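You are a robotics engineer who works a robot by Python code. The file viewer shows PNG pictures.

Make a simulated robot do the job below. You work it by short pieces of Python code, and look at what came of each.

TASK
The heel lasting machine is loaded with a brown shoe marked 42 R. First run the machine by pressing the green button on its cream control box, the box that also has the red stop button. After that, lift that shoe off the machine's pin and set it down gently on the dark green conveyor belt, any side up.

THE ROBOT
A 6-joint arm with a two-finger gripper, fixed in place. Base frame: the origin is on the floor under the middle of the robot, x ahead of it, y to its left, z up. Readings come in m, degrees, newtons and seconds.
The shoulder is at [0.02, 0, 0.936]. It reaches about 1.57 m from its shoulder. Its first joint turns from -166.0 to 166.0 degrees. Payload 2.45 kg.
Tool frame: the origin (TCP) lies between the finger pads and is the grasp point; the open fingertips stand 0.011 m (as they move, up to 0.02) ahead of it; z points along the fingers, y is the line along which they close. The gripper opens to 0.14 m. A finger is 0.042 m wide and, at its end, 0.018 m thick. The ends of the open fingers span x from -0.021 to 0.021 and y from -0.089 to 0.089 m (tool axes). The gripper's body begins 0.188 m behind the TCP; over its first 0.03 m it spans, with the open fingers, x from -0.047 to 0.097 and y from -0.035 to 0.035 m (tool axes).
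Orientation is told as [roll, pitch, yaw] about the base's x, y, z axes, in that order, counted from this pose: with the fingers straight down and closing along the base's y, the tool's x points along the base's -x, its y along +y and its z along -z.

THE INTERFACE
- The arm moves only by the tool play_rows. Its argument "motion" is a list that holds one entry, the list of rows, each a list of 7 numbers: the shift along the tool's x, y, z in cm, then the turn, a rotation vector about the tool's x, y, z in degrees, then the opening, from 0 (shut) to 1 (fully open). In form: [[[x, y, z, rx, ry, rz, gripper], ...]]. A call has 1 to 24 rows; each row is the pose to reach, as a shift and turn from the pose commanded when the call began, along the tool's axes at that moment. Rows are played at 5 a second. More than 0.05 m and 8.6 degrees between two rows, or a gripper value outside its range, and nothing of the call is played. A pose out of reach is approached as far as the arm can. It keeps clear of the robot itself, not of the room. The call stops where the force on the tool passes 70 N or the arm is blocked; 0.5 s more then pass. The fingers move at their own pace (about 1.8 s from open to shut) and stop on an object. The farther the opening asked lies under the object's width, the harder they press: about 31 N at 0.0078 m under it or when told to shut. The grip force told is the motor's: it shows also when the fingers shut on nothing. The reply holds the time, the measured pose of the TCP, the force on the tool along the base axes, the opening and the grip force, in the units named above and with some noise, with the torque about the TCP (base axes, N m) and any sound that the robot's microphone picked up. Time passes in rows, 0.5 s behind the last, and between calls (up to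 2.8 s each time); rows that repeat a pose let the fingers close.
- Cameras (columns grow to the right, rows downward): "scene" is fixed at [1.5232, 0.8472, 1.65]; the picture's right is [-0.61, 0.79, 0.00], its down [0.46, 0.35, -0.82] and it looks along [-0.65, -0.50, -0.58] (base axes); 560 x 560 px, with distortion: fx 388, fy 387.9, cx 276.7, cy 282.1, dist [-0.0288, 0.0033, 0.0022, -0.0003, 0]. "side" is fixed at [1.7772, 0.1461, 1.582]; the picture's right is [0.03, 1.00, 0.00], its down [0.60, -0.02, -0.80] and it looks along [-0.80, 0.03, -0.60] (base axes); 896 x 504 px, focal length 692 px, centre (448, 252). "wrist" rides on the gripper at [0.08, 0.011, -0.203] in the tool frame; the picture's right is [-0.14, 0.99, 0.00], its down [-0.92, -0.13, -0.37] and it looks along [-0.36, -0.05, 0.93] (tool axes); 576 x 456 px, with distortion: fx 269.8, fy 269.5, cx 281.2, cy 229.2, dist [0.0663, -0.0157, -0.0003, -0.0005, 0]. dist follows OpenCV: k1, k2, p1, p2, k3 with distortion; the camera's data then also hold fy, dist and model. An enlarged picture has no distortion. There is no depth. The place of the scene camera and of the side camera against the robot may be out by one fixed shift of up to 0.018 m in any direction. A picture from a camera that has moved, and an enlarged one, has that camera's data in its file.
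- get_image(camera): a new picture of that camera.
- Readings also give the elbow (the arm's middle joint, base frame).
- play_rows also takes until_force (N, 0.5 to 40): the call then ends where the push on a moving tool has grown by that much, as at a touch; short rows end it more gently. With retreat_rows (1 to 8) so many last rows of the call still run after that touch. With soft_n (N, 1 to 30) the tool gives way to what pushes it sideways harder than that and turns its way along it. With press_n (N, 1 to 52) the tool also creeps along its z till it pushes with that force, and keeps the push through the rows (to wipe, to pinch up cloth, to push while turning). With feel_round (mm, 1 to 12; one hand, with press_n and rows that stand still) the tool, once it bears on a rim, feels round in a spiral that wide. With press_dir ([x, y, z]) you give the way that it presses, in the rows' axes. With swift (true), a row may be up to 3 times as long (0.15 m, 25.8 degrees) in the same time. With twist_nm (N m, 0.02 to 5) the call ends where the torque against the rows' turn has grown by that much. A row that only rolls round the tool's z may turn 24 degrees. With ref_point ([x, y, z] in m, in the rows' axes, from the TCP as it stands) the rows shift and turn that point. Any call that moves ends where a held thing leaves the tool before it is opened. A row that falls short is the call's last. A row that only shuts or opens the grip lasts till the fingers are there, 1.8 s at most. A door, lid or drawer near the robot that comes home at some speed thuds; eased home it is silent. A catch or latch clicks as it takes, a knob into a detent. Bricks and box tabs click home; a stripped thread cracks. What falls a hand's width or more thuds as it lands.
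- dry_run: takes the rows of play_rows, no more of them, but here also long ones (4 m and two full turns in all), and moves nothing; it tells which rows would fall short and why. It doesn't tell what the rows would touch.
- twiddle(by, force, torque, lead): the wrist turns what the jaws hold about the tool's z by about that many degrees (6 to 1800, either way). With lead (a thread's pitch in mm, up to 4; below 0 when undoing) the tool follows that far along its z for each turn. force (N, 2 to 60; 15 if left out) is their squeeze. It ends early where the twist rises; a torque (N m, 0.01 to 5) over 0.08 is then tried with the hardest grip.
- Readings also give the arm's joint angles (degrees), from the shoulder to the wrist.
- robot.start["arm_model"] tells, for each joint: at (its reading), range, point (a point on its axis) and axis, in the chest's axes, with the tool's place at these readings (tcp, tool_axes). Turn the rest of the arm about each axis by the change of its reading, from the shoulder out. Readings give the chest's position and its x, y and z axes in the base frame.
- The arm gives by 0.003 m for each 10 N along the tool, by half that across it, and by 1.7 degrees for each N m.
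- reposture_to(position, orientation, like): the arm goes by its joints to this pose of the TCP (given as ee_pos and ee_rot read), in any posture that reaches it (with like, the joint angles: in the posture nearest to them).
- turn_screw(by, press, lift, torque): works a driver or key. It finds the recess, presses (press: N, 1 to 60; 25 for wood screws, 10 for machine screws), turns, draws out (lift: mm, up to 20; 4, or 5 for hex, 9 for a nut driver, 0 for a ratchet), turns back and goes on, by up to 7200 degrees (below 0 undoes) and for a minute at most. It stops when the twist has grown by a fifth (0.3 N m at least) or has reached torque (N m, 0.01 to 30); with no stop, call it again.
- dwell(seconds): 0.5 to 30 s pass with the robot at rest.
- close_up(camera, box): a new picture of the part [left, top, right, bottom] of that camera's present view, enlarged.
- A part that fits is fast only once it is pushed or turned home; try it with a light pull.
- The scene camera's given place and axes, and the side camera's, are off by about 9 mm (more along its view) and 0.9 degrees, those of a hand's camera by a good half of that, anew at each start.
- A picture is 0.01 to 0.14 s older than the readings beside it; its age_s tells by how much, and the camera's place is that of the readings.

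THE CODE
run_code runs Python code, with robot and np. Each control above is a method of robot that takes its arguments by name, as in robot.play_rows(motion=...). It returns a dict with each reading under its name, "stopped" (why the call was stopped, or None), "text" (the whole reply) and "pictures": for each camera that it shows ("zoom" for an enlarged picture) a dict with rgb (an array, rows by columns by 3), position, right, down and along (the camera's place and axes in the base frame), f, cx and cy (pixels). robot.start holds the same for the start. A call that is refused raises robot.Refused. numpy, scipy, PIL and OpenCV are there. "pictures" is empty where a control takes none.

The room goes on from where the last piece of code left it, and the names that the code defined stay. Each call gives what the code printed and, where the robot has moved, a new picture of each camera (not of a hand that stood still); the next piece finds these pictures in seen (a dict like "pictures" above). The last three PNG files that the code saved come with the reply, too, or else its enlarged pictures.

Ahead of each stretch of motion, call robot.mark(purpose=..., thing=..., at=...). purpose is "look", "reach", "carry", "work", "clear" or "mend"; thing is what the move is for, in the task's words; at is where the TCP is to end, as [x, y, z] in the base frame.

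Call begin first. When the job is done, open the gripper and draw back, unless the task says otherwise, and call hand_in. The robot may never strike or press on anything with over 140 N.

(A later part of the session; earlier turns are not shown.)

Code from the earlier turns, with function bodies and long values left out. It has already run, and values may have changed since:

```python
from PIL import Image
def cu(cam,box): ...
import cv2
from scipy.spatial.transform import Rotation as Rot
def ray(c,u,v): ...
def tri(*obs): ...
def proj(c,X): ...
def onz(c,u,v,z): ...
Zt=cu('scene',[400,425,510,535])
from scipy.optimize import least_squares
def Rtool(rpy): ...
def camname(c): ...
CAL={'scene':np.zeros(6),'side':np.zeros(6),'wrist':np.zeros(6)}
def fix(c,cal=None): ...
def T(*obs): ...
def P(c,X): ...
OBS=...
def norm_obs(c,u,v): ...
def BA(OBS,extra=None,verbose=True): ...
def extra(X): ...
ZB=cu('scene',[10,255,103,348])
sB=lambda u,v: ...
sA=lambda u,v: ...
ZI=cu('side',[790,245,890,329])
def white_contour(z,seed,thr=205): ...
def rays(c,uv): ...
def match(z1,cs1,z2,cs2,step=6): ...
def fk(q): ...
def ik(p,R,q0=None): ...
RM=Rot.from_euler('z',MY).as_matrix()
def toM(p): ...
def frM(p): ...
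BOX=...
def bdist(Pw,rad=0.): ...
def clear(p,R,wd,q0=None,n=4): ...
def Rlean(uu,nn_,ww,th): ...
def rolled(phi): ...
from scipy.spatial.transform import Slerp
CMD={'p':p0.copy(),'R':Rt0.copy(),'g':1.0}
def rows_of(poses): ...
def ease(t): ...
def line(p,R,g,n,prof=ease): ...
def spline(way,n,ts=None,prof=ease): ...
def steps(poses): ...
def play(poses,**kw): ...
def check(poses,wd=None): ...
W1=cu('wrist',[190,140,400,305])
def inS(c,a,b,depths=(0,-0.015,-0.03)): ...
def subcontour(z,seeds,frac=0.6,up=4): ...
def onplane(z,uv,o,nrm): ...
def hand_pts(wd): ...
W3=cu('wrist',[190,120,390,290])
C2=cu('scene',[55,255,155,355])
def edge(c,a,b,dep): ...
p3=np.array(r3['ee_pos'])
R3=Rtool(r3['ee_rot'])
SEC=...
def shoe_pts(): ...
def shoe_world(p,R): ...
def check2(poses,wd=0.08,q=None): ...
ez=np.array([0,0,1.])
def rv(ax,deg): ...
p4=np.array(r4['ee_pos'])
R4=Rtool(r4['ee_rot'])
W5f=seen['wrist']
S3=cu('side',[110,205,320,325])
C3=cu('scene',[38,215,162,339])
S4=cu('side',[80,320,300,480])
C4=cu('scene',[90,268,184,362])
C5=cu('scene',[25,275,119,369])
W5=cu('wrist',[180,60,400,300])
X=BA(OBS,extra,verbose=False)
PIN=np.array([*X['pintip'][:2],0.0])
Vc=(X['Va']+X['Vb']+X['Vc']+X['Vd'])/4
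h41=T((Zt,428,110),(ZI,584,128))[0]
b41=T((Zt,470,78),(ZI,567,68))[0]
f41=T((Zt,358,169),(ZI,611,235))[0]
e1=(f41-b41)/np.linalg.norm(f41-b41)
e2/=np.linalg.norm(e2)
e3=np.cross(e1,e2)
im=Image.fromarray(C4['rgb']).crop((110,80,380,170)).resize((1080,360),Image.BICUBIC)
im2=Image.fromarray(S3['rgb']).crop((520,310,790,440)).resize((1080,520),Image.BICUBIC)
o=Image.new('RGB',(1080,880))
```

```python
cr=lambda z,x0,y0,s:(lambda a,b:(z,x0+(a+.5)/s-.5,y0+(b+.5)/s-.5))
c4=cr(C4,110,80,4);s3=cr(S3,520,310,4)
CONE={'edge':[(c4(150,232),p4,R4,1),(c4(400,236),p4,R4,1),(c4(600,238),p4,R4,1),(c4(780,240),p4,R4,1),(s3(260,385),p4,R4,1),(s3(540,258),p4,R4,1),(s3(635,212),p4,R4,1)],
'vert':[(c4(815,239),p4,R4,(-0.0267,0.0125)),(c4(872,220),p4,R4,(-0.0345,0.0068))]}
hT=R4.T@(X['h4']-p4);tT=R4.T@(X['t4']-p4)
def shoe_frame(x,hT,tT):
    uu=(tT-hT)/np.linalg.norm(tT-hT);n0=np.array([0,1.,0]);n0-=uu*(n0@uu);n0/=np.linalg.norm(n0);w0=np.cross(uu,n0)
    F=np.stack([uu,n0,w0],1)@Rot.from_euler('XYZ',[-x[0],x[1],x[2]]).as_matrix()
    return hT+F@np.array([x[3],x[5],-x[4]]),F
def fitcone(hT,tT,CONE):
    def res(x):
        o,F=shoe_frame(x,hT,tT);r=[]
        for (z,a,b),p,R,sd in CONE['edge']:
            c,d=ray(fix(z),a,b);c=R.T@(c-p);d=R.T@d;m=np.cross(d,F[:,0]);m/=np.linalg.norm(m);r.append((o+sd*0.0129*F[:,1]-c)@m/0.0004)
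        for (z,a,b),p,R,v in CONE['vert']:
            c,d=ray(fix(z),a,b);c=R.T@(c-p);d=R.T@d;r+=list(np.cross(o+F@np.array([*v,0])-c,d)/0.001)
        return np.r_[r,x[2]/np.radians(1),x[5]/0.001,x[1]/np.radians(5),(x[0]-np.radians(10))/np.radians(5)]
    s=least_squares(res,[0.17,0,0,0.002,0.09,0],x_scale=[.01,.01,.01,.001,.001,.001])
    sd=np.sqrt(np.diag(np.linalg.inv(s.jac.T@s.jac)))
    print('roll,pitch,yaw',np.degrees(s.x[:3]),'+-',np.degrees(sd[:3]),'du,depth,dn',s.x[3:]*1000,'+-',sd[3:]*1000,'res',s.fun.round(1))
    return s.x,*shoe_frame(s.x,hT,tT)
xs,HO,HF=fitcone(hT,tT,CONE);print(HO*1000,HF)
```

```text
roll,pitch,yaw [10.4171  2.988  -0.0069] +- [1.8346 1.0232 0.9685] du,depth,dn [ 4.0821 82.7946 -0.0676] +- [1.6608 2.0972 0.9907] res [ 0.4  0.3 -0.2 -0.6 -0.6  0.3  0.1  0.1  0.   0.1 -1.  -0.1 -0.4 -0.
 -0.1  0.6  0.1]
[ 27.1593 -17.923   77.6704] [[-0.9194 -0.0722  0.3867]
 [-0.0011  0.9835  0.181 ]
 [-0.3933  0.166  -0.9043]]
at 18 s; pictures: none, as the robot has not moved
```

```python
ZBLK=0.9427
BOX['blk']=[(-.016,.016),(-.025,.032),(.925,ZBLK)];BOX['pin']=[(-.006,.006),(-.006,.006),(.93,.9706)]
BOX['V']=[(-.041,.041),(.172,.198),(.971,0.998)];BOX['Vw1']=[(.028,.041),(.172,.198),(.971,1.008)];BOX['Vw2']=[(-.041,-.028),(.172,.198),(.971,1.008)]
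Sp=np.stack([RM[:,1],-RM[:,0],[0,0,1]],1)
def pose_for(hole,rho=0,pitch=0,yaw=0):
    # rho: sole leans to -x ; pitch: toe down ; yaw: ccw
    Fw=rv(ez,yaw)@Sp@rv([0,1,0],pitch)@rv([1,0,0],-rho)
    R=Fw@HF.T;return np.array(hole)-R@HO,R
uu=(tT-hT)/np.linalg.norm(tT-hT);nS=HF[:,1]-uu*(HF[:,1]@uu);nS/=np.linalg.norm(nS)
HS={'o':hT,'R':np.stack([uu,nS,np.cross(uu,nS)],1)}
SEC[1:4,3]=[.082,.083,.087];SP=shoe_pts()
for h in(0.033,0.0):
  for rho in(0,3,5,7):
    for pit,yaw in(((0,0),(4,0),(4,3)) if h else((0,0),(0,2))):
        p,R=pose_for([PIN[0],PIN[1],ZBLK+h],rho,pit,yaw);wr=p-0.32*R[:,2]
        c,q=clear(p,R,0.08,[3,60,0,25,-20,100,-90],n=2);o=bdist(shoe_world(p,R))
        print(h,rho,pit,yaw,round(np.linalg.norm(wr-[0.02,0,0.936]),4),q.round(0)[[1,3,4,5,6]],c,round(o['V']*1000))
```

```text
0.033 0 0 0 1.2781 [ 68.   9. -25. 108. -99.] [('tabF', 12), ('foot', 13)] 23
0.033 0 4 0 1.2745 [ 68.   9. -29. 108. -99.] [('tabF', 17), ('tabN', 29)] 12
0.033 0 4 3 1.2643 [  69.    9.  -29.  108. -101.] [('tabF', 14), ('wiperF', 32)] 11
0.033 3 0 0 1.2611 [ 68.   9. -25. 108. -98.] [('foot', 13), ('tabF', 13)] 22
0.033 3 4 0 1.2575 [ 68.   9. -29. 108. -97.] [('tabF', 19), ('tabN', 30)] 11
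0.033 3 4 3 1.2472 [ 63.  21. -28. 102. -97.] [('tabF', 15), ('foot', 31)] 11
0.033 5 0 0 1.2496 [ 64.  18. -24. 103. -95.] [('foot', 13), ('tabF', 14)] 22
0.033 5 4 0 1.2459 [ 63.  22. -27. 101. -93.] [('tabF', 20), ('tabN', 31)] 10
0.033 5 4 3 1.2357 [ 59.  29. -27.  96. -94.] [('tabF', 16), ('foot', 32)] 10
0.033 7 0 0 1.2379 [ 59.  27. -23.  96. -92.] [('foot', 13), ('tabF', 15)] 21
0.033 7 4 0 1.2342 [ 59.  29. -27.  95. -90.] [('tabF', 21), ('tabN', 32)] 10
0.033 7 4 3 1.224 [ 57.  34. -27.  92. -92.] [('tabF', 17), ('foot', 31)] 10
0.0 0 0 0 1.2684 [ 69.   9. -25. 108. -98.] [('foot', 23), ('tabF', 25)] -6
0.0 0 0 2 1.2623 [  69.    9.  -25.  108. -100.] [('tabF', 23), ('foot', 24)] -6
0.0 3 0 0 1.2512 [ 66.  16. -24. 104. -95.] [('foot', 23), ('tabF', 26)] -6
0.0 3 0 2 1.2451 [ 63.  22. -24. 100. -96.] [('foot', 23), ('tabF', 24)] -6
0.0 5 0 0 1.2396 [ 61.  26. -23.  97. -92.] [('foot', 24), ('tabF', 27)] -6
0.0 5 0 2 1.2335 [ 60.  30. -23.  95. -94.] [('foot', 24), ('tabF', 24)] -6
0.0 7 0 0 1.2278 [ 59.  32. -23.  92. -90.] [('foot', 24), ('tabF', 28)] -6
0.0 7 0 2 1.2218 [ 57.  35. -23.  90. -92.] [('foot', 24), ('tabF', 26)] -6
at 18 s; pictures: none, as the robot has not moved
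```

```python
pS,RS=pose_for(frM([-0.012,0.115,ZBLK+0.088]),9,0,2)
print(pS)
sl=Slerp([0,1],Rot.from_matrix([CMD['R'],RS]))
way=[(np.array([1.055,-0.07,1.082]),sl(0.25).as_matrix(),0.0),(np.array([1.11,-0.055,1.10]),sl(0.65).as_matrix(),0.0),(pS,RS,0.0)]
path=spline(way,24,ts=[0,0.27,0.65,1],prof=lambda t:0.25*t+0.75*ease(t))
check2(path[1::2]);print(steps(path))
print(robot.dry_run(motion=[rows_of(path)])['text'])
```

```text
[ 1.1562 -0.0878  1.0919]
[ 1.042 -0.099  1.044] [('ytabF', 42), ('plateF', 55)] [('tabF', 46), ('Vw2', 47), ('ytabF', 52)] [43. 58. 85. 21.]
[ 1.044 -0.089  1.057] [('ytabF', 58), ('plateF', 65)] [('Vw2', 45), ('V', 53), ('tabF', 66)] [44. 55. 88. 15.]
[ 1.049 -0.078  1.071] [('tabF', 77), ('ytabF', 77)] [('Vw2', 48), ('V', 56), ('ytabF', 85)] [45. 51. 92.  8.]
[ 1.056 -0.07   1.083] [('plateF', 88), ('tabF', 89)] [('Vw2', 51), ('V', 58), ('ytabF', 90)] [47. 47. 96. -2.]
[ 1.068 -0.063  1.09 ] [('Vw2', 84), ('V', 92)] [('Vw2', 50), ('V', 58), ('ytabF', 84)] [ 49.  41. 100. -14.]
[ 1.086 -0.058  1.097] [('Vw2', 75), ('V', 85)] [('Vw2', 44), ('V', 53), ('ytabF', 79)] [ 52.  35. 104. -28.]
[ 1.105 -0.055  1.1  ] [('Vw2', 73), ('V', 83)] [('Vw2', 37), ('V', 47), ('ytabF', 75)] [ 55.  29. 107. -43.]
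[ 1.12  -0.057  1.1  ] [('Vw2', 72), ('Vw1', 79)] [('Vw2', 32), ('V', 42), ('Vw1', 69)] [ 57.  26. 107. -56.]
[ 1.133 -0.064  1.099] [('Vw2', 71), ('Vw1', 71)] [('Vw2', 28), ('V', 37), ('Vw1', 58)] [ 57.  25. 105. -68.]
[ 1.144 -0.074  1.096] [('Vw1', 66), ('Vw2', 71)] [('Vw2', 24), ('V', 34), ('Vw1', 49)] [ 57.  26. 102. -78.]
[ 1.152 -0.082  1.094] [('Vw1', 62), ('Vw2', 71)] [('Vw2', 21), ('V', 31), ('Vw1', 41)] [ 56.  28.  99. -85.]
[ 1.156 -0.088  1.092] [('Vw1', 59), ('V', 69)] [('Vw2', 20), ('V', 30), ('Vw1', 36)] [ 56.  29.  98. -88.]
steps (np.float64(0.019819202666878054), np.float64(14.569090329282892))
(np.float64(0.010143281526993926), np.float64(7.361789021306731))
every row is in reach
at 18 s; pictures: scene, wrist, side
```

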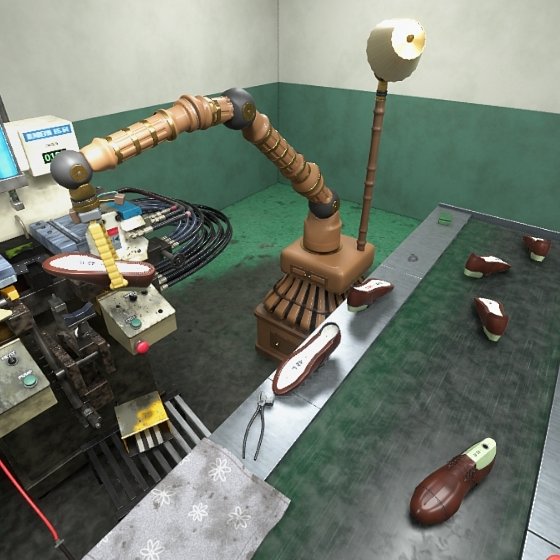

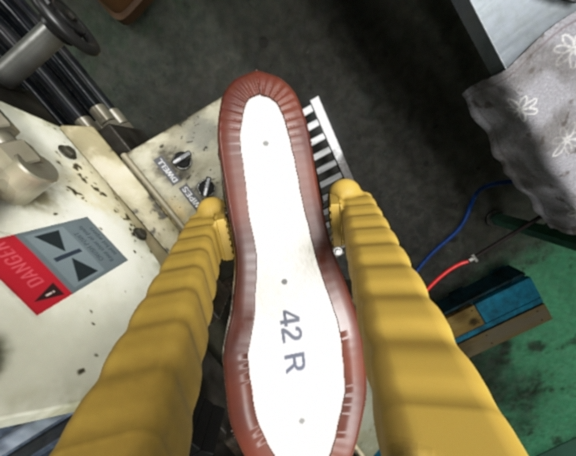

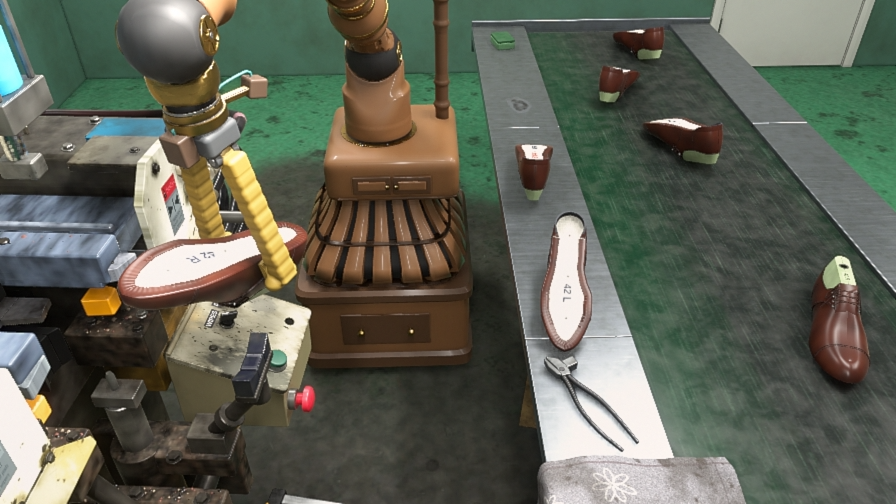

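```python
pe,_=pose_for([PIN[0],PIN[1],ZBLK],4,0,1)
robot.mark(purpose='carry',thing='brown shoe 42 R, back onto the machine pin',at=[float(a) for a in pe])
r=play(path)
r5=r;p5=np.array(r['ee_pos']);R5=Rtool(r['ee_rot'])
S5=cu('side',[80,260,330,420])
C6=cu('scene',[20,235,150,365])
W6=cu('wrist',[170,10,400,200])
```

```text
time_s: 23.8
ee_pos: [1.1575, -0.0865, 1.0907]
ee_rot: [1.7, 23.1, 88.2]
contact_force: [0.0, 0.1, -7.6]
moment: [-0.17, 0.07, 0.01]
width: 0.0799
finger_force: 29.7
joint angles: [-1.9, 56.1, 0.0, 28.6, -23.1, 98.1, -88.7]
elbow: [0.6251, 0.0217, 1.2872]
joints allow a turn about the tool's z of: [260.0, -80.0]
chest position: [0.0009, -0.0002, 0.9364]
chest axes: [[1.0, -0.0004, -0.0003], [0.0004, 1.0, 0.0], [0.0003, 0.0, 1.0]]
err mm [ 1.2902  1.2517 -1.1564] deg [0.0574 0.1333 0.0676]
side [80, 260, 330, 420] (504, 896, 3) 2180.9 1213.4 -25.2
scene [20, 235, 150, 365] (560, 560, 3) 1634.1 1094.8 205.5
wrist [170, 10, 400, 200] (454, 576, 3) 669.5 278.6 525.8
at 24 s; pictures: scene, wrist, side, 068_zoom.png, 069_zoom.png, 070_zoom.png
```

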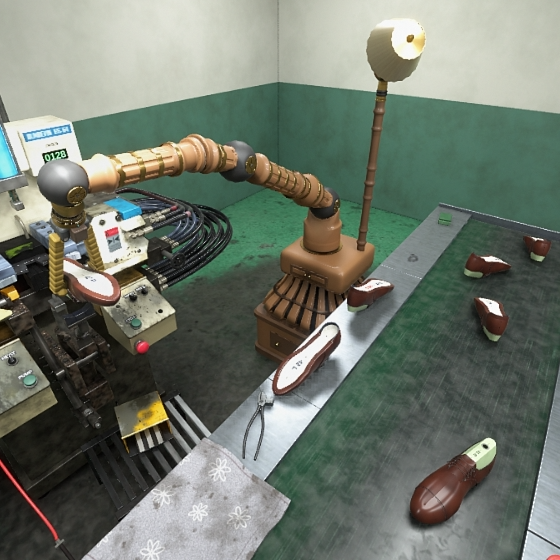

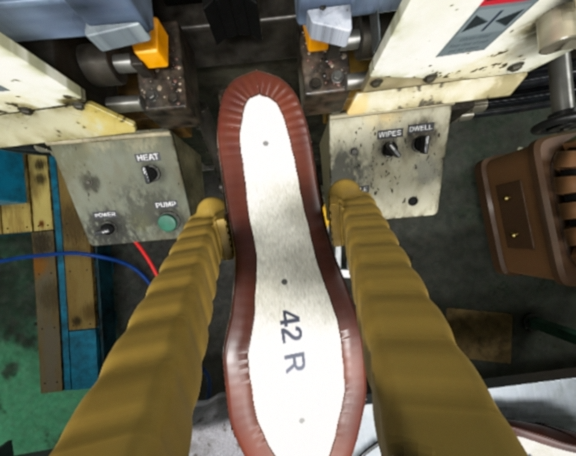

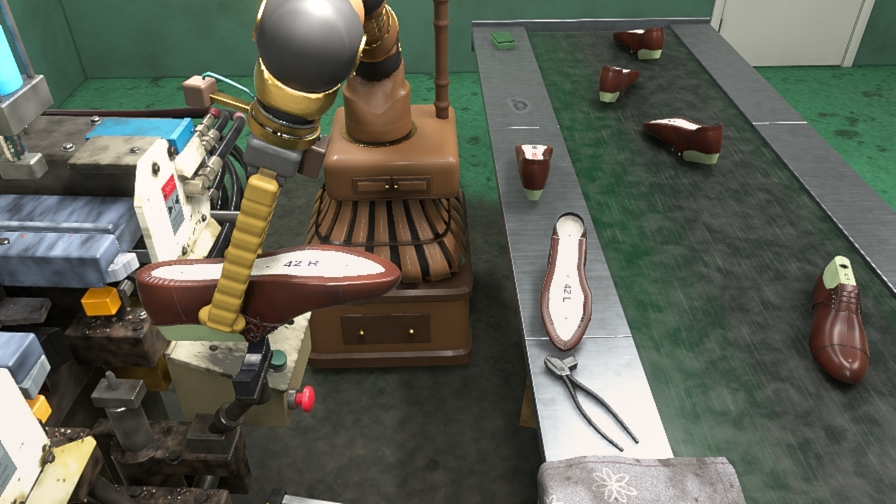

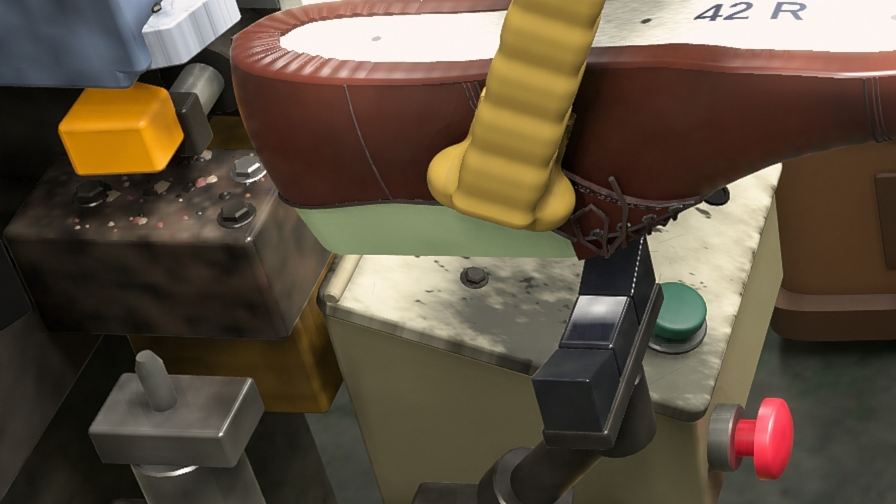

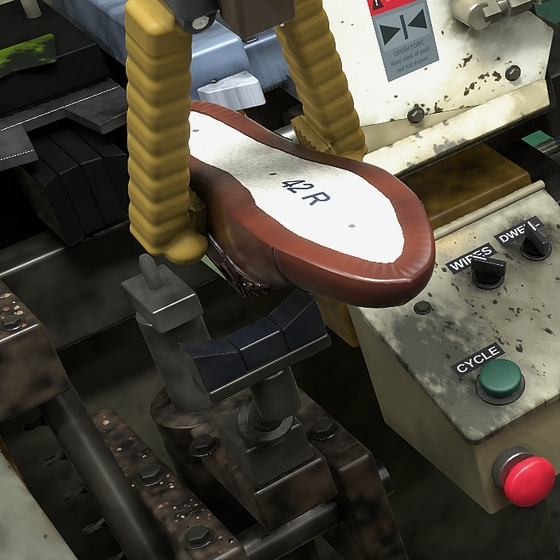

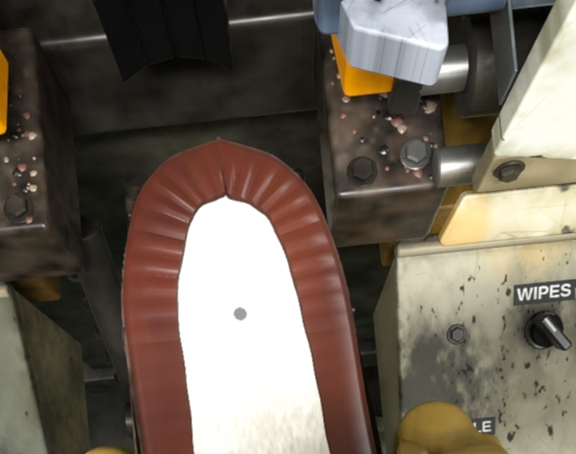

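```python
W6f=seen['wrist']
S6=cu('side',[130,265,279,349])
C7=cu('scene',[35,245,128,338])
Image.fromarray(S6['rgb']).crop((90,290,690,480)).resize((1200,380),Image.BICUBIC).save('cone2.png')
Image.fromarray(S6['rgb']).save('s6.png');Image.fromarray(C7['rgb']).save('c7.png')
```

```text
side [130, 265, 279, 349] (504, 896, 3) 4154.2 1909.0 -78.0
scene [35, 245, 128, 338] (560, 560, 3) 2284.3 1438.9 225.9
at 24 s; pictures: cone2.png, s6.png, c7.png
```

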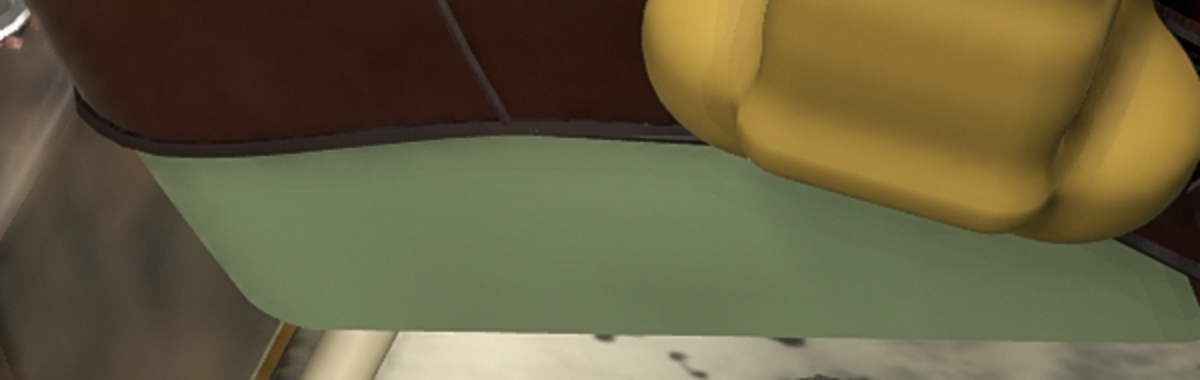

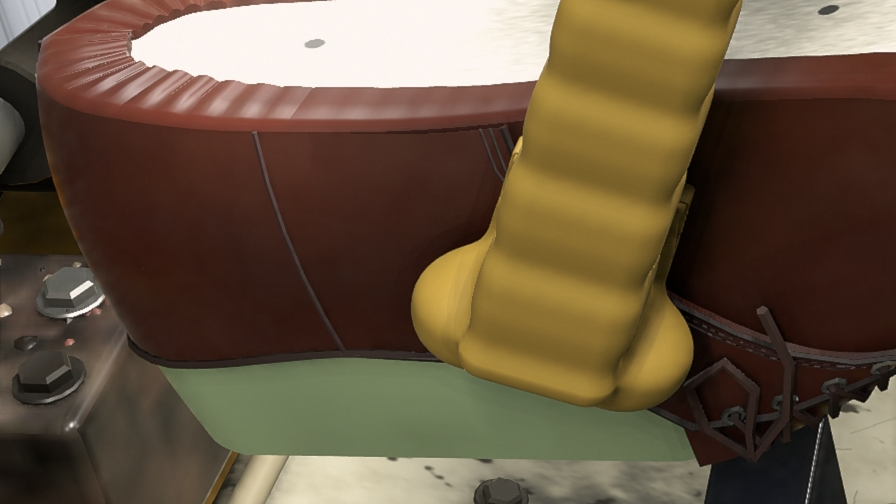

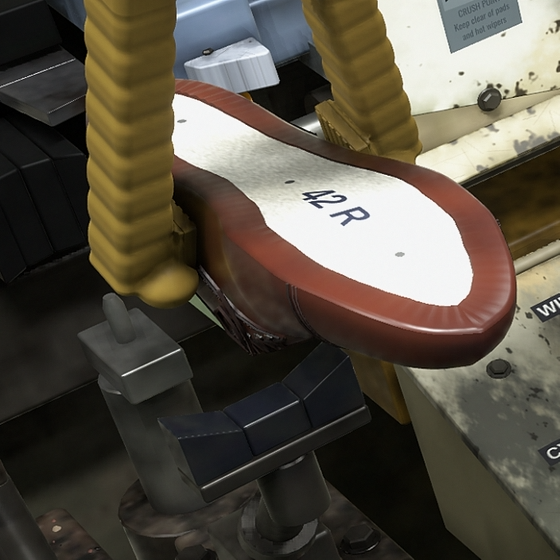

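```python
OBS['h5']=[(S6,315,43.5),(C7,181.5,121),(W6,240,313.5)]
OBS['m5']=[(S6,828.5,9.5),(C7,289.5,182),(W6f,284,281.5)]
OBS['t5']=[(C7,400,254.5),(W6f,301.7,420.5)]
OBS['pbolt'].append((W6,457,333.5))
OBS['blank'].append((W6f,413,201))
OBS['dbolt1']=[(S6,48,370),(W6,362,168),(ZB,432,171)]
OBS['dbolt2']=[(S6,70,284),(W6,415,151),(ZB,477,145)]
def extra2(X):
    r=list(extra(X))
    for a,b in(('h4','h5'),('m4','m5'),('t4','t5')): r+=list((R4.T@(X[a]-p4)-R5.T@(X[b]-p5))/0.0008)
    return r
X=BA(OBS,extra2,verbose=False)
for k in CAL: print(k,CAL[k][:3]*1000,np.degrees(CAL[k][3:]))
for k in('h4','m4','t4','h5','m5','t5','pintip','blk1','blk2','green','pbolt','blank','dbolt1','dbolt2'): print(k,X[k],T(*OBS[k])[1]*1000)
for a,b in(('h4','h5'),('m4','m5'),('t4','t5')): print(R4.T@(T(*OBS[a])[0]-p4)*1000,R5.T@(T(*OBS[b])[0]-p5)*1000)
s6=cr(S6,90,290,2)
CONE['edge']+=[(s6(330,329),p5,R5,-1),(s6(600,334),p5,R5,-1),(s6(900,339),p5,R5,-1),(s6(1150,342),p5,R5,-1),((C7,191,302),p5,R5,-1),((C7,222,327),p5,R5,-1)]
CONE['vert']+=[(s6(305,328),p5,R5,(-0.0267,-0.0125)),(s6(252,303),p5,R5,(-0.0345,-0.0068))]
hT=(R4.T@(X['h4']-p4)+R5.T@(X['h5']-p5))/2;tT=(R4.T@(X['t4']-p4)+R5.T@(X['t5']-p5))/2
xs,HO,HF=fitcone(hT,tT,CONE);print(HO*1000,HF)
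```

```text
scene [  4.6689 -13.3371  -8.5248] [0.5657 0.4411 0.5148]
side [ -2.8849 -13.0175 -20.3284] [ 0.1173 -0.1754  0.2345]
wrist [2.5707 5.5798 4.2963] [-0.454  -0.2063  0.0714]
h4 [ 0.9882 -0.0744  1.0395] [0.0117 0.0117]
m4 [ 1.0685 -0.1216  1.0752] [0.069  0.0518 0.0383]
t4 [ 1.142  -0.166   1.1028] [0.1384 0.166  0.1036]
h5 [ 1.1568 -0.1436  1.1115] [0.0739 0.2063 0.1684]
m5 [ 1.1604 -0.0442  1.1194] [0.222  0.1236 0.1648]
t5 [1.1643 0.0462 1.1212] [0.0023 0.0023]
pintip [ 1.177  -0.2614  0.9717] [0.0685 0.1225 0.1687]
blk1 [ 1.1903 -0.2867  0.944 ] [0.2176 0.1376 0.1734]
blk2 [ 1.16   -0.2837  0.9442] [0.1486 0.4551 0.4716]
green [ 1.0263 -0.0977  0.8384] [0.638  1.025  0.4696]
pbolt [ 1.0257 -0.191   0.8633] [0.2046 0.0636 0.2919 0.2191]
blank [ 0.9314 -0.0947  0.8267] [0.2476 0.9884 0.2795 0.5985]
dbolt1 [ 1.0867 -0.2567  0.965 ] [0.2474 0.3392 0.1309]
dbolt2 [ 1.0583 -0.2605  0.9652] [0.3698 0.4961 0.4622]
[59.5111 -1.7324  2.8705] [60.7564 -1.1987  3.3061]
[-28.7811  -0.5614 -43.3138] [-27.4819  -0.0481 -42.6499]
[-110.8065   -0.462   -80.9306] [-109.8128   -0.0212  -79.7949]
roll,pitch,yaw [11.8786  3.2724 -0.1141] +- [0.7663 0.3013 0.3344] du,depth,dn [ 3.5898 84.9573 -0.2337] +- [0.7131 0.1816 0.9455] res [-0.1 -0.1 -0.5 -0.7 -0.3  0.7  0.4  0.1 -0.3 -0.6 -0.6  1.1  0.9  0.6
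 -0.6 -0.9 -0.6 -0.8 -1.4  0.5  1.1 -1.   1.2  0.6 -0.7 -0.1 -0.2  0.7
  0.4]
[ 24.6449 -19.1732  78.2736] [[-0.921  -0.0876  0.3795]
 [-0.0083  0.9786  0.2058]
 [-0.3894  0.1864 -0.902 ]]
at 24 s; pictures: none, as the robot has not moved
```

```python
hT=R5.T@(T(*OBS['h5'])[0]-p5);tT=R5.T@(T(*OBS['t5'])[0]-p5)
xs,HO,HF=fitcone(hT,tT,CONE);print(HO*1000)
PIN=np.array([*X['pintip'][:2],0.0]);ZTIP=X['pintip'][2];ZBLK=X['blk1'][2]+0.001
Vc=(X['Va']+X['Vb']+X['Vc']+X['Vd'])/4;print(PIN,ZTIP,ZBLK,toM(Vc))
BOX['blk']=[(-.016,.016),(-.025,.032),(.925,ZBLK)];BOX['pin']=[(-.006,.006),(-.006,.006),(.93,ZTIP)]
uu=(tT-hT)/np.linalg.norm(tT-hT);nS=HF[:,1]-uu*(HF[:,1]@uu);nS/=np.linalg.norm(nS)
HS={'o':hT,'R':np.stack([uu,nS,np.cross(uu,nS)],1)}
SEC[1:4,3]=[.083,.085,.089];SP=shoe_pts()
print('hole now',toM(p5+R5@HO))
for h,rho,pit,yaw in((.034,6,3,3),(.034,6,4,4),(.034,7,3,2),(.034,5,4,5),(.02,5.5,2,3),(.01,5,1,3),(.002,5,0,2),(.002,4,0,3)):
    p,R=pose_for([PIN[0],PIN[1],ZBLK+h],rho,pit,yaw);wr=p-0.32*R[:,2]
    c,q=clear(p,R,0.08,[3,60,0,25,-20,100,-90],n=2);o=bdist(shoe_world(p,R))
    print(h,rho,pit,yaw,round(np.linalg.norm(wr-[0.02,0,0.936]),4),q.round(0)[[1,3,4,5,6]],c,round(o['V']*1000),round(o['Vw2']*1000))
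_,_,J=fk(r5['joint angles']);print('now',np.linalg.norm(J[5]-J[1]),np.linalg.norm(p5-0.32*R5[:,2]-[0.02,0,0.936]))
pA,RA=pose_for([PIN[0],PIN[1],ZTIP+0.010],6.5,3,3)
pm_,Rm_=pose_for(frM([-0.005,0.05,ZBLK+0.07]),7.5,1.5,2.5)
off=CMD['p']-p5
path=spline([(pm_+off,Rm_,0.0),(pA+off,RA,0.0)],14)
check2(path[1::2]);print(robot.dry_run(motion=[rows_of(path)])['text'])
```

```text
roll,pitch,yaw [12.0343  3.1591 -0.1689] +- [0.766  0.3013 0.3342] du,depth,dn [ 4.2156 85.0308 -0.2527] +- [0.7133 0.1836 0.9459] res [-0.2 -0.1 -0.5 -0.7 -0.3  0.7  0.4  0.1 -0.3 -0.6 -0.6  1.1  0.9  0.6
 -0.6 -0.9 -0.6 -0.8 -1.4  0.5  1.1 -1.   1.2  0.6 -0.7 -0.2 -0.3  0.6
  0.4]
[ 24.6416 -19.2108  78.2685]
[ 1.177  -0.2614  0.    ] 0.9716707406528095 0.9449630203057434 [-0.0004  0.1847  1.0094]
hole now [-0.014   0.1201  1.0279]
0.034 6 3 3 1.2442 [ 62.  23. -26.  99. -97.] [('tabF', 10), ('foot', 24)] 19 9
0.034 6 4 4 1.2396 [ 60.  26. -27.  97. -96.] [('tabF', 9), ('wiperF', 27)] 16 6
0.034 7 3 2 1.2416 [ 61.  25. -26.  98. -95.] [('tabF', 11), ('foot', 24)] 18 9
0.034 5 4 5 1.2421 [ 61.  25. -28.  99. -98.] [('tabF', 8), ('wiperF', 25)] 16 7
0.02 5.5 2 3 1.244 [ 62.  23. -25.  99. -97.] [('tabF', 14), ('foot', 20)] 8 1
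0.01 5 1 3 1.2451 [ 63.  23. -25. 100. -97.] [('tabF', 15), ('foot', 21)] 2 -6
0.002 5 0 2 1.2469 [ 64.  21. -24. 101. -97.] [('foot', 18), ('tabF', 18)] -1 -4
0.002 4 0 3 1.2497 [ 65.  18. -24. 103. -99.] [('tabF', 16), ('foot', 18)] 0 -6
now 1.2355776037408206 1.2359839300857625
[ 1.157 -0.095  1.092] [('Vw1', 59), ('V', 69)] [('Vw2', 18), ('V', 28), ('Vw1', 37)] [ 56.  28.  98. -89.]
[ 1.159 -0.114  1.09 ] [('Vw1', 56), ('V', 66)] [('Vw2', 21), ('V', 30), ('Vw1', 37)] [ 58.  25. 100. -91.]
[ 1.161 -0.138  1.084] [('Vw1', 60), ('V', 68)] [('Vw2', 25), ('wiperF', 33), ('V', 34)] [ 60.  22. 102. -94.]
[ 1.162 -0.163  1.076] [('tabF', 46), ('housing', 48)] [('wiperF', 22), ('Vw2', 29), ('tabF', 32)] [ 61.  21. 102. -95.]
[ 1.163 -0.185  1.063] [('tabF', 24), ('housing', 37)] [('wiperF', 20), ('Vw2', 26), ('tabF', 29)] [ 61.  22. 101. -96.]
[ 1.164 -0.2    1.05 ] [('tabF', 9), ('foot', 27)] [('pin', 16), ('Vw2', 17), ('wiperF', 19)] [ 61.  24.  99. -96.]
[ 1.164 -0.206  1.044] [('tabF', 7), ('foot', 22)] [('pin', 11), ('Vw2', 13), ('wiperF', 18)] [ 60.  25.  98. -96.]
steps (np.float64(0.02644754985629493), np.float64(1.2158591538621457))
every row is in reach
at 24 s; pictures: scene, wrist, side
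```

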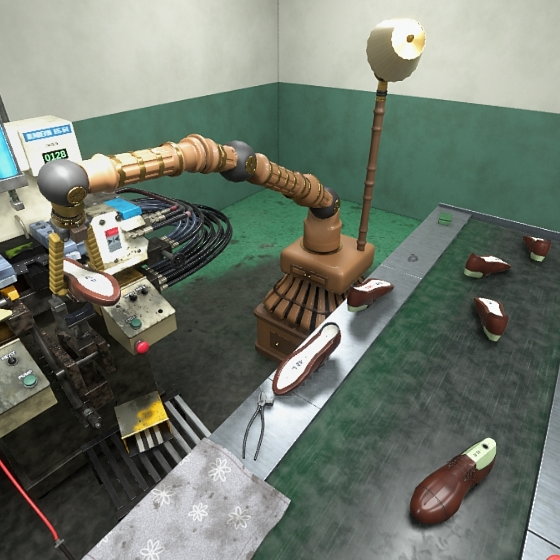

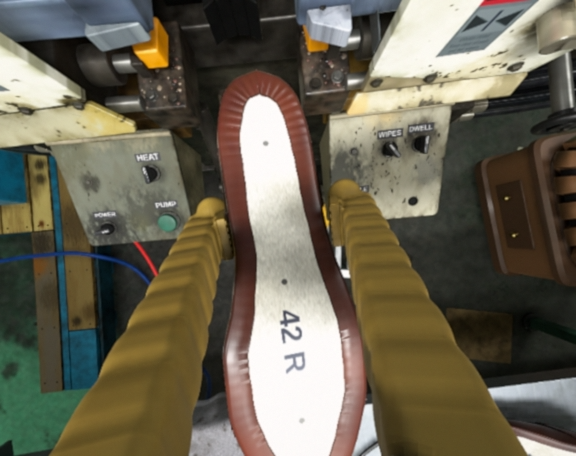

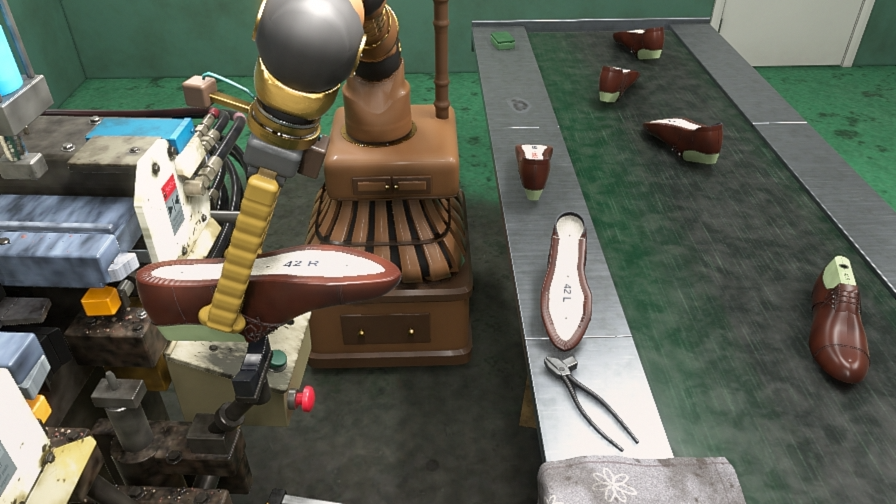

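```python
W7=cu('wrist',[285,0,385,80])
S7=cu('side',[70,225,170,309])
C8=cu('scene',[20,205,113,298])
```

```text
wrist [285, 0, 385, 80] (454, 576, 3) 1594.2 -22.3 1310.4
side [70, 225, 170, 309] (504, 896, 3) 4154.2 2416.0 162.0
scene [20, 205, 113, 298] (560, 560, 3) 2268.3 1521.3 463.5
at 24 s; pictures: 076_zoom.png, 077_zoom.png, 078_zoom.png
```

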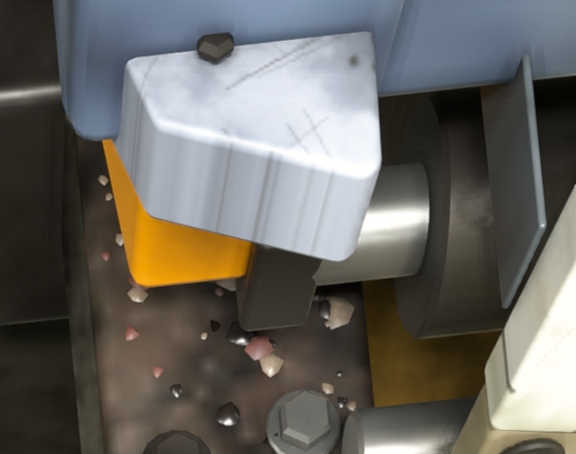

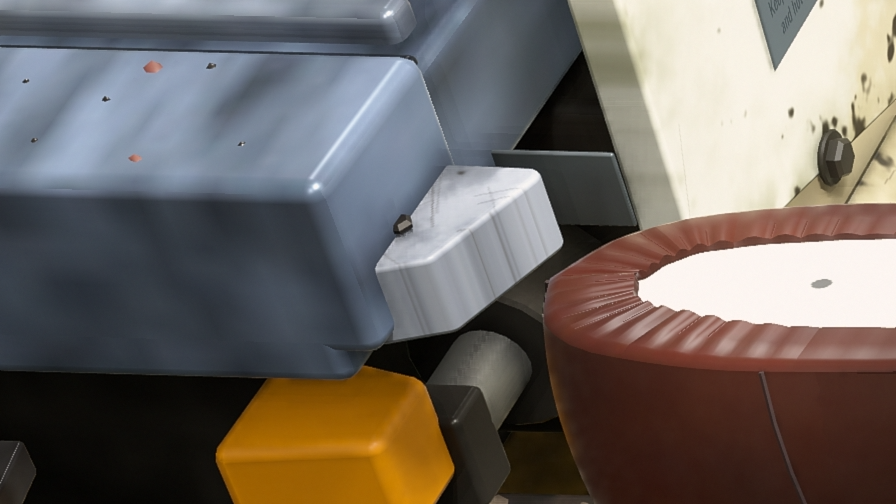

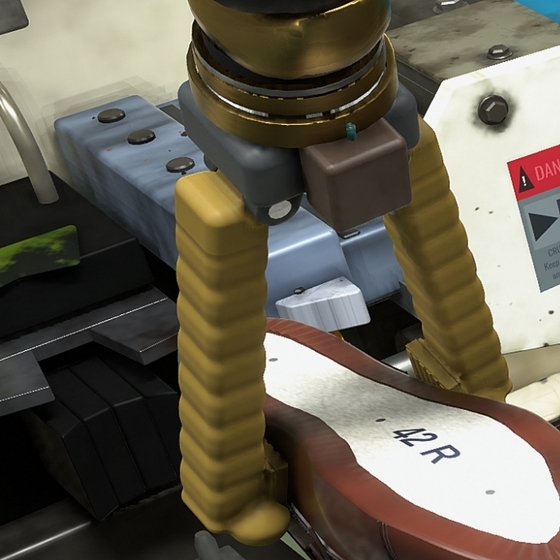

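```python
for a,b in(((158,128),(425,263)),((380,168),(539,171)),((150,212),(457,330)),((346,260),(563,243)),((128,62),(377,268)),((85,135),(392,340)),((138,283),(422,508))):
    x,e=T((W7,*a),(S7,*b));print(toM(x),e*1000)
BOX['tabF']=[(-.112,-.072),(-.1,.016),(1.055,1.085)]
```

```text
[-0.0762  0.0079  1.0757] [0.65 0.65]
[-0.1072  0.0187  1.0766] [0.1806 0.1806]
[-0.0763  0.0086  1.0582] [0.065 0.065]
[-0.1059  0.0193  1.0583] [0.2434 0.2434]
[-0.0725 -0.0006  1.0772] [0.2102 0.2102]
[-0.0668  0.      1.0634] [0.6816 0.6816]
[-0.0806 -0.0167  1.0037] [0.274 0.274]
at 24 s; pictures: none, as the robot has not moved
```

```python
BOX['tabF']=[(-.112,-.072),(-.1,.011),(1.055,1.08)]
r=play(path)
r6=r;p6=np.array(r['ee_pos']);R6=Rtool(r['ee_rot'])
S8=cu('side',[40,305,189,415])
C9=cu('scene',[5,245,118,358])
print('hole',toM(p6+R6@HO))
```

```text
time_s: 27.1
ee_pos: [1.1626, -0.2059, 1.0461]
ee_rot: [6.5, 25.7, 91.4]
contact_force: [1.3, -0.9, -8.0]
moment: [-0.27, 0.04, -0.04]
width: 0.0799
finger_force: 29.6
joint angles: [3.2, 61.0, 0.0, 23.6, -26.3, 99.3, -96.5]
elbow: [0.6553, -0.0363, 1.2346]
joints allow a turn about the tool's z of: [260.0, -70.0]
chest position: [0.0009, -0.0002, 0.9364]
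chest axes: [[1.0, -0.0004, -0.0003], [0.0004, 1.0, 0.0], [0.0003, 0.0, 1.0]]
err mm [-1.1461  0.1038  2.04  ] deg [ 0.0521  0.3006 -0.0125]
side [40, 305, 189, 415] (504, 896, 3) 3172.3 1976.0 -242.8
scene [5, 245, 118, 358] (560, 560, 3) 1870.9 1328.2 187.5
hole [-0.0027 -0.0013  0.9848]
at 27 s; pictures: scene, wrist, side, 080_zoom.png, 081_zoom.png
```

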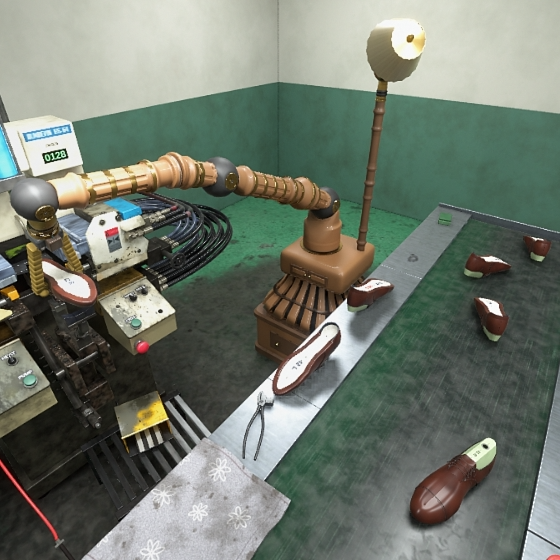

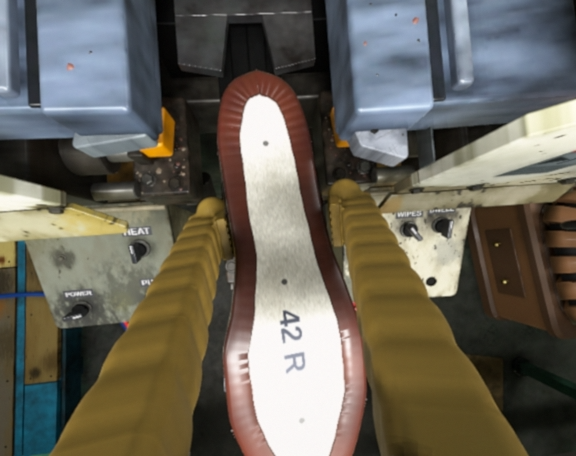

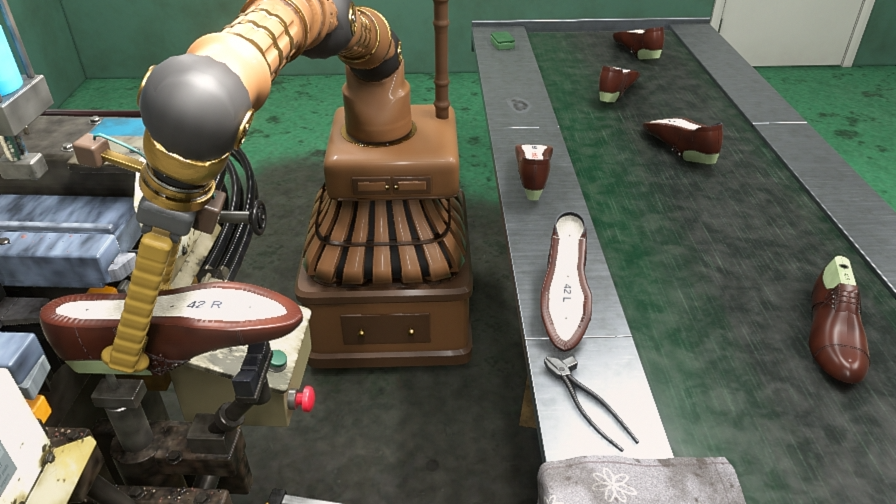

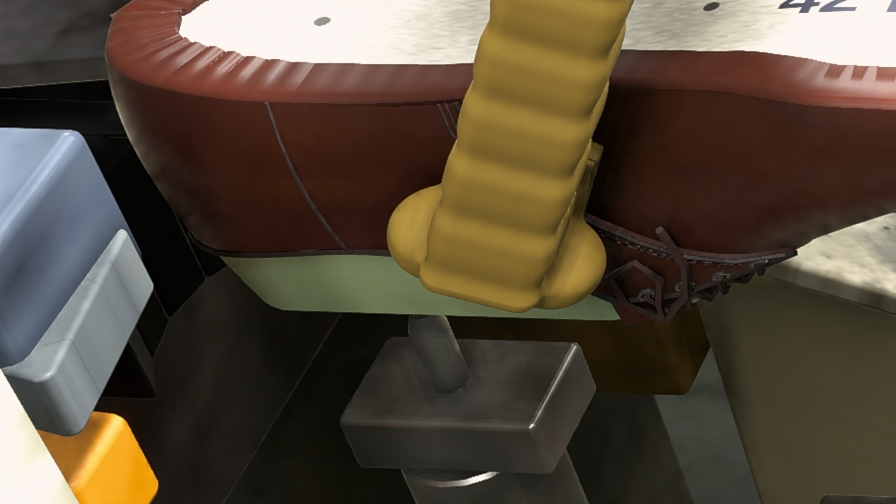

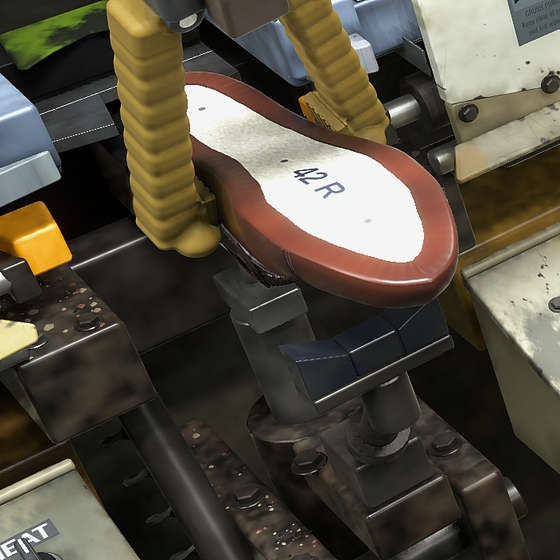

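```python
W8f=seen['wrist']
h6=T((S8,322.5,21),(C9,202,108.5),(W8f,265.5,143.3));m6=T((S8,711.5,7),(C9,284.5,161),(W8f,284,281.5));t6=T((C9,367.5,220.5),(W8f,301.7,420.5))
h6b=T((S8,322.5,21),(C9,202,108.5));m6b=T((S8,711.5,7),(C9,284.5,161))
print(h6,h6b,m6,m6b,t6)
print('pred from arm',p6+R6@hT,p6+R6@tT)
d=h6b[0]-(p6+R6@hT);print('diff',d*1000,(m6b[0]-(p6+R6@(R5.T@(T(*OBS['m5'])[0]-p5))))*1000)
hole=p6+R6@HO+d;print('hole',toM(hole))
out=np.array([[-.037,0],[-.0345,-.0068],[-.0267,-.0125],[.0,-.0129],[.06,-.0129]])
Fw=R6@HF
print(P(S8,hole+out@Fw[:,:2].T).round(0))
print('pin tip px',P(S8,X['pintip']),'hole px',P(S8,hole))
im=S8['rgb'].copy()
for q in P(S8,hole+out@Fw[:,:2].T): cv2.circle(im,(int(round(q[0])),int(round(q[1]))),1,(255,0,0),-1)
Image.fromarray(im).crop((200,230,660,420)).resize((1380,570),Image.BICUBIC).save('ov.png')
```

```text
(array([ 1.1663, -0.2608,  1.0673]), array([0.0008, 0.0009, 0.0017])) (array([ 1.1671, -0.2613,  1.0677]), array([0.0001, 0.0001])) (array([ 1.1682, -0.1613,  1.0707]), array([0.0008, 0.0007, 0.0015])) (array([ 1.1688, -0.1619,  1.0705]), array([0., 0.])) (array([ 1.1702, -0.0709,  1.0693]), array([0.0012, 0.0012]))
pred from arm [ 1.1648 -0.2621  1.0694] [ 1.1684 -0.0724  1.0699]
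diff [ 2.3121  0.8261 -1.7014] [ 2.3759  0.7963 -1.8119]
hole [-0.0004 -0.0003  0.9831]
[[268. 276.]
 [266. 293.]
 [286. 308.]
 [388. 312.]
 [617. 319.]]
pin tip px [[420.8978 311.204 ]] hole px [[407.7821 280.5146]]
at 27 s; pictures: ov.png
```

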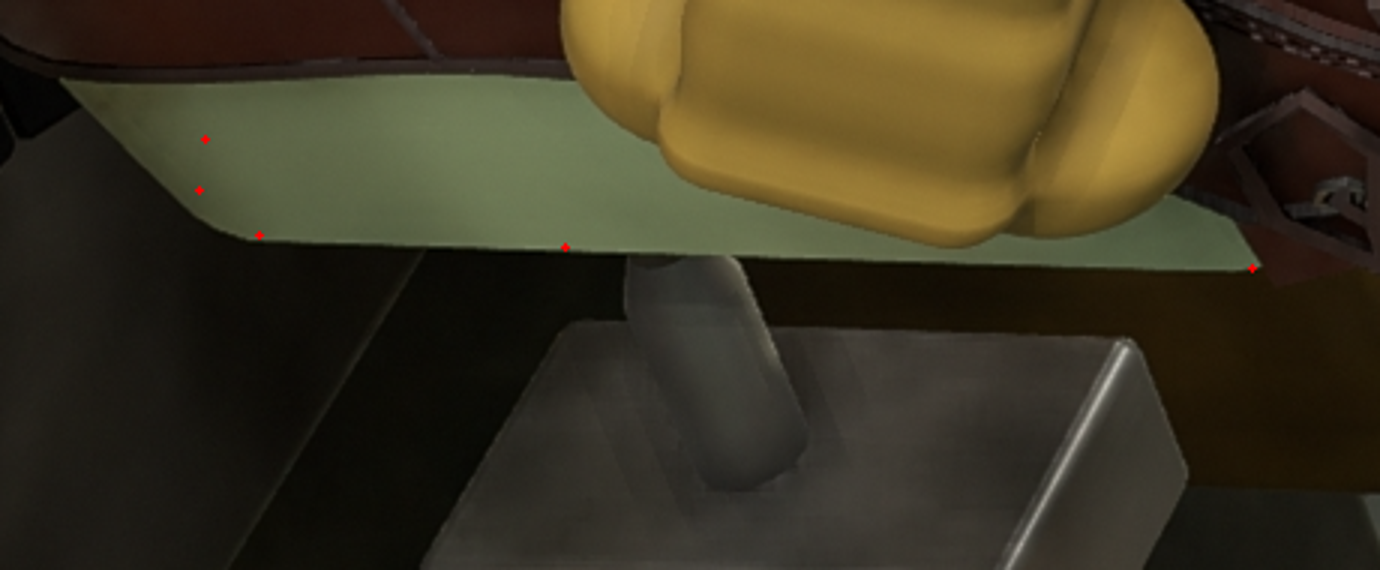

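```python
hole6=hole.copy()
off=CMD['p']-pose_for(hole6,6.5,3,3)[0];print(off)
def at_h(h,rho,pit,yaw,dx=0,dy=0):
    p,R=pose_for(frM([dx,dy,ZBLK+h]),rho,pit,yaw);return (p+off,R,0.0)
way=[at_h(0.025,6.5,2.5,3,0.0002),at_h(0.012,6,1.2,2.5,0.0008),at_h(0.0,5.5,0,2,0.0012)]
path=spline(way,12,prof=lambda t:t)
print(robot.dry_run(motion=[rows_of(path)])['text'])
r=play(path,until_force=3.5)
p7=np.array(r['ee_pos']);R7=Rtool(r['ee_rot']);print('hole',toM(p7+R7@HO),ZBLK)
S9=cu('side',[40,305,189,415])
```

```text
[-0.0008 -0.001  -0.0002]
every row is in reach
time_s: 29.4
ee_pos: [1.1654, -0.2067, 1.0206]
ee_rot: [6.9, 24.2, 91.2]
contact_force: [2.3, -1.4, -8.0]
moment: [-0.23, 0.12, -0.1]
width: 0.0799
finger_force: 29.6
joint angles: [3.6, 61.7, 0.0, 24.4, -24.8, 98.5, -96.1]
elbow: [0.6621, -0.0419, 1.2251]
joints allow a turn about the tool's z of: [260.0, -70.0]
chest position: [0.0009, -0.0002, 0.9364]
chest axes: [[1.0, -0.0004, -0.0003], [0.0004, 1.0, 0.0], [0.0003, 0.0, 1.0]]
stopped in row 9: the force on the tool changed by as much as was asked; the commanded pose now lies on the row's line, as far along as the tool got
err mm [-1.9616  2.2607 11.5405] deg [-1.4869 -0.1959  0.6548]
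hole [-0.0007 -0.0004  0.9577] 0.9449630203057434
side [40, 305, 189, 415] (504, 896, 3) 3172.3 1976.0 -242.8
at 29 s; pictures: scene, wrist, side, 085_zoom.png
```

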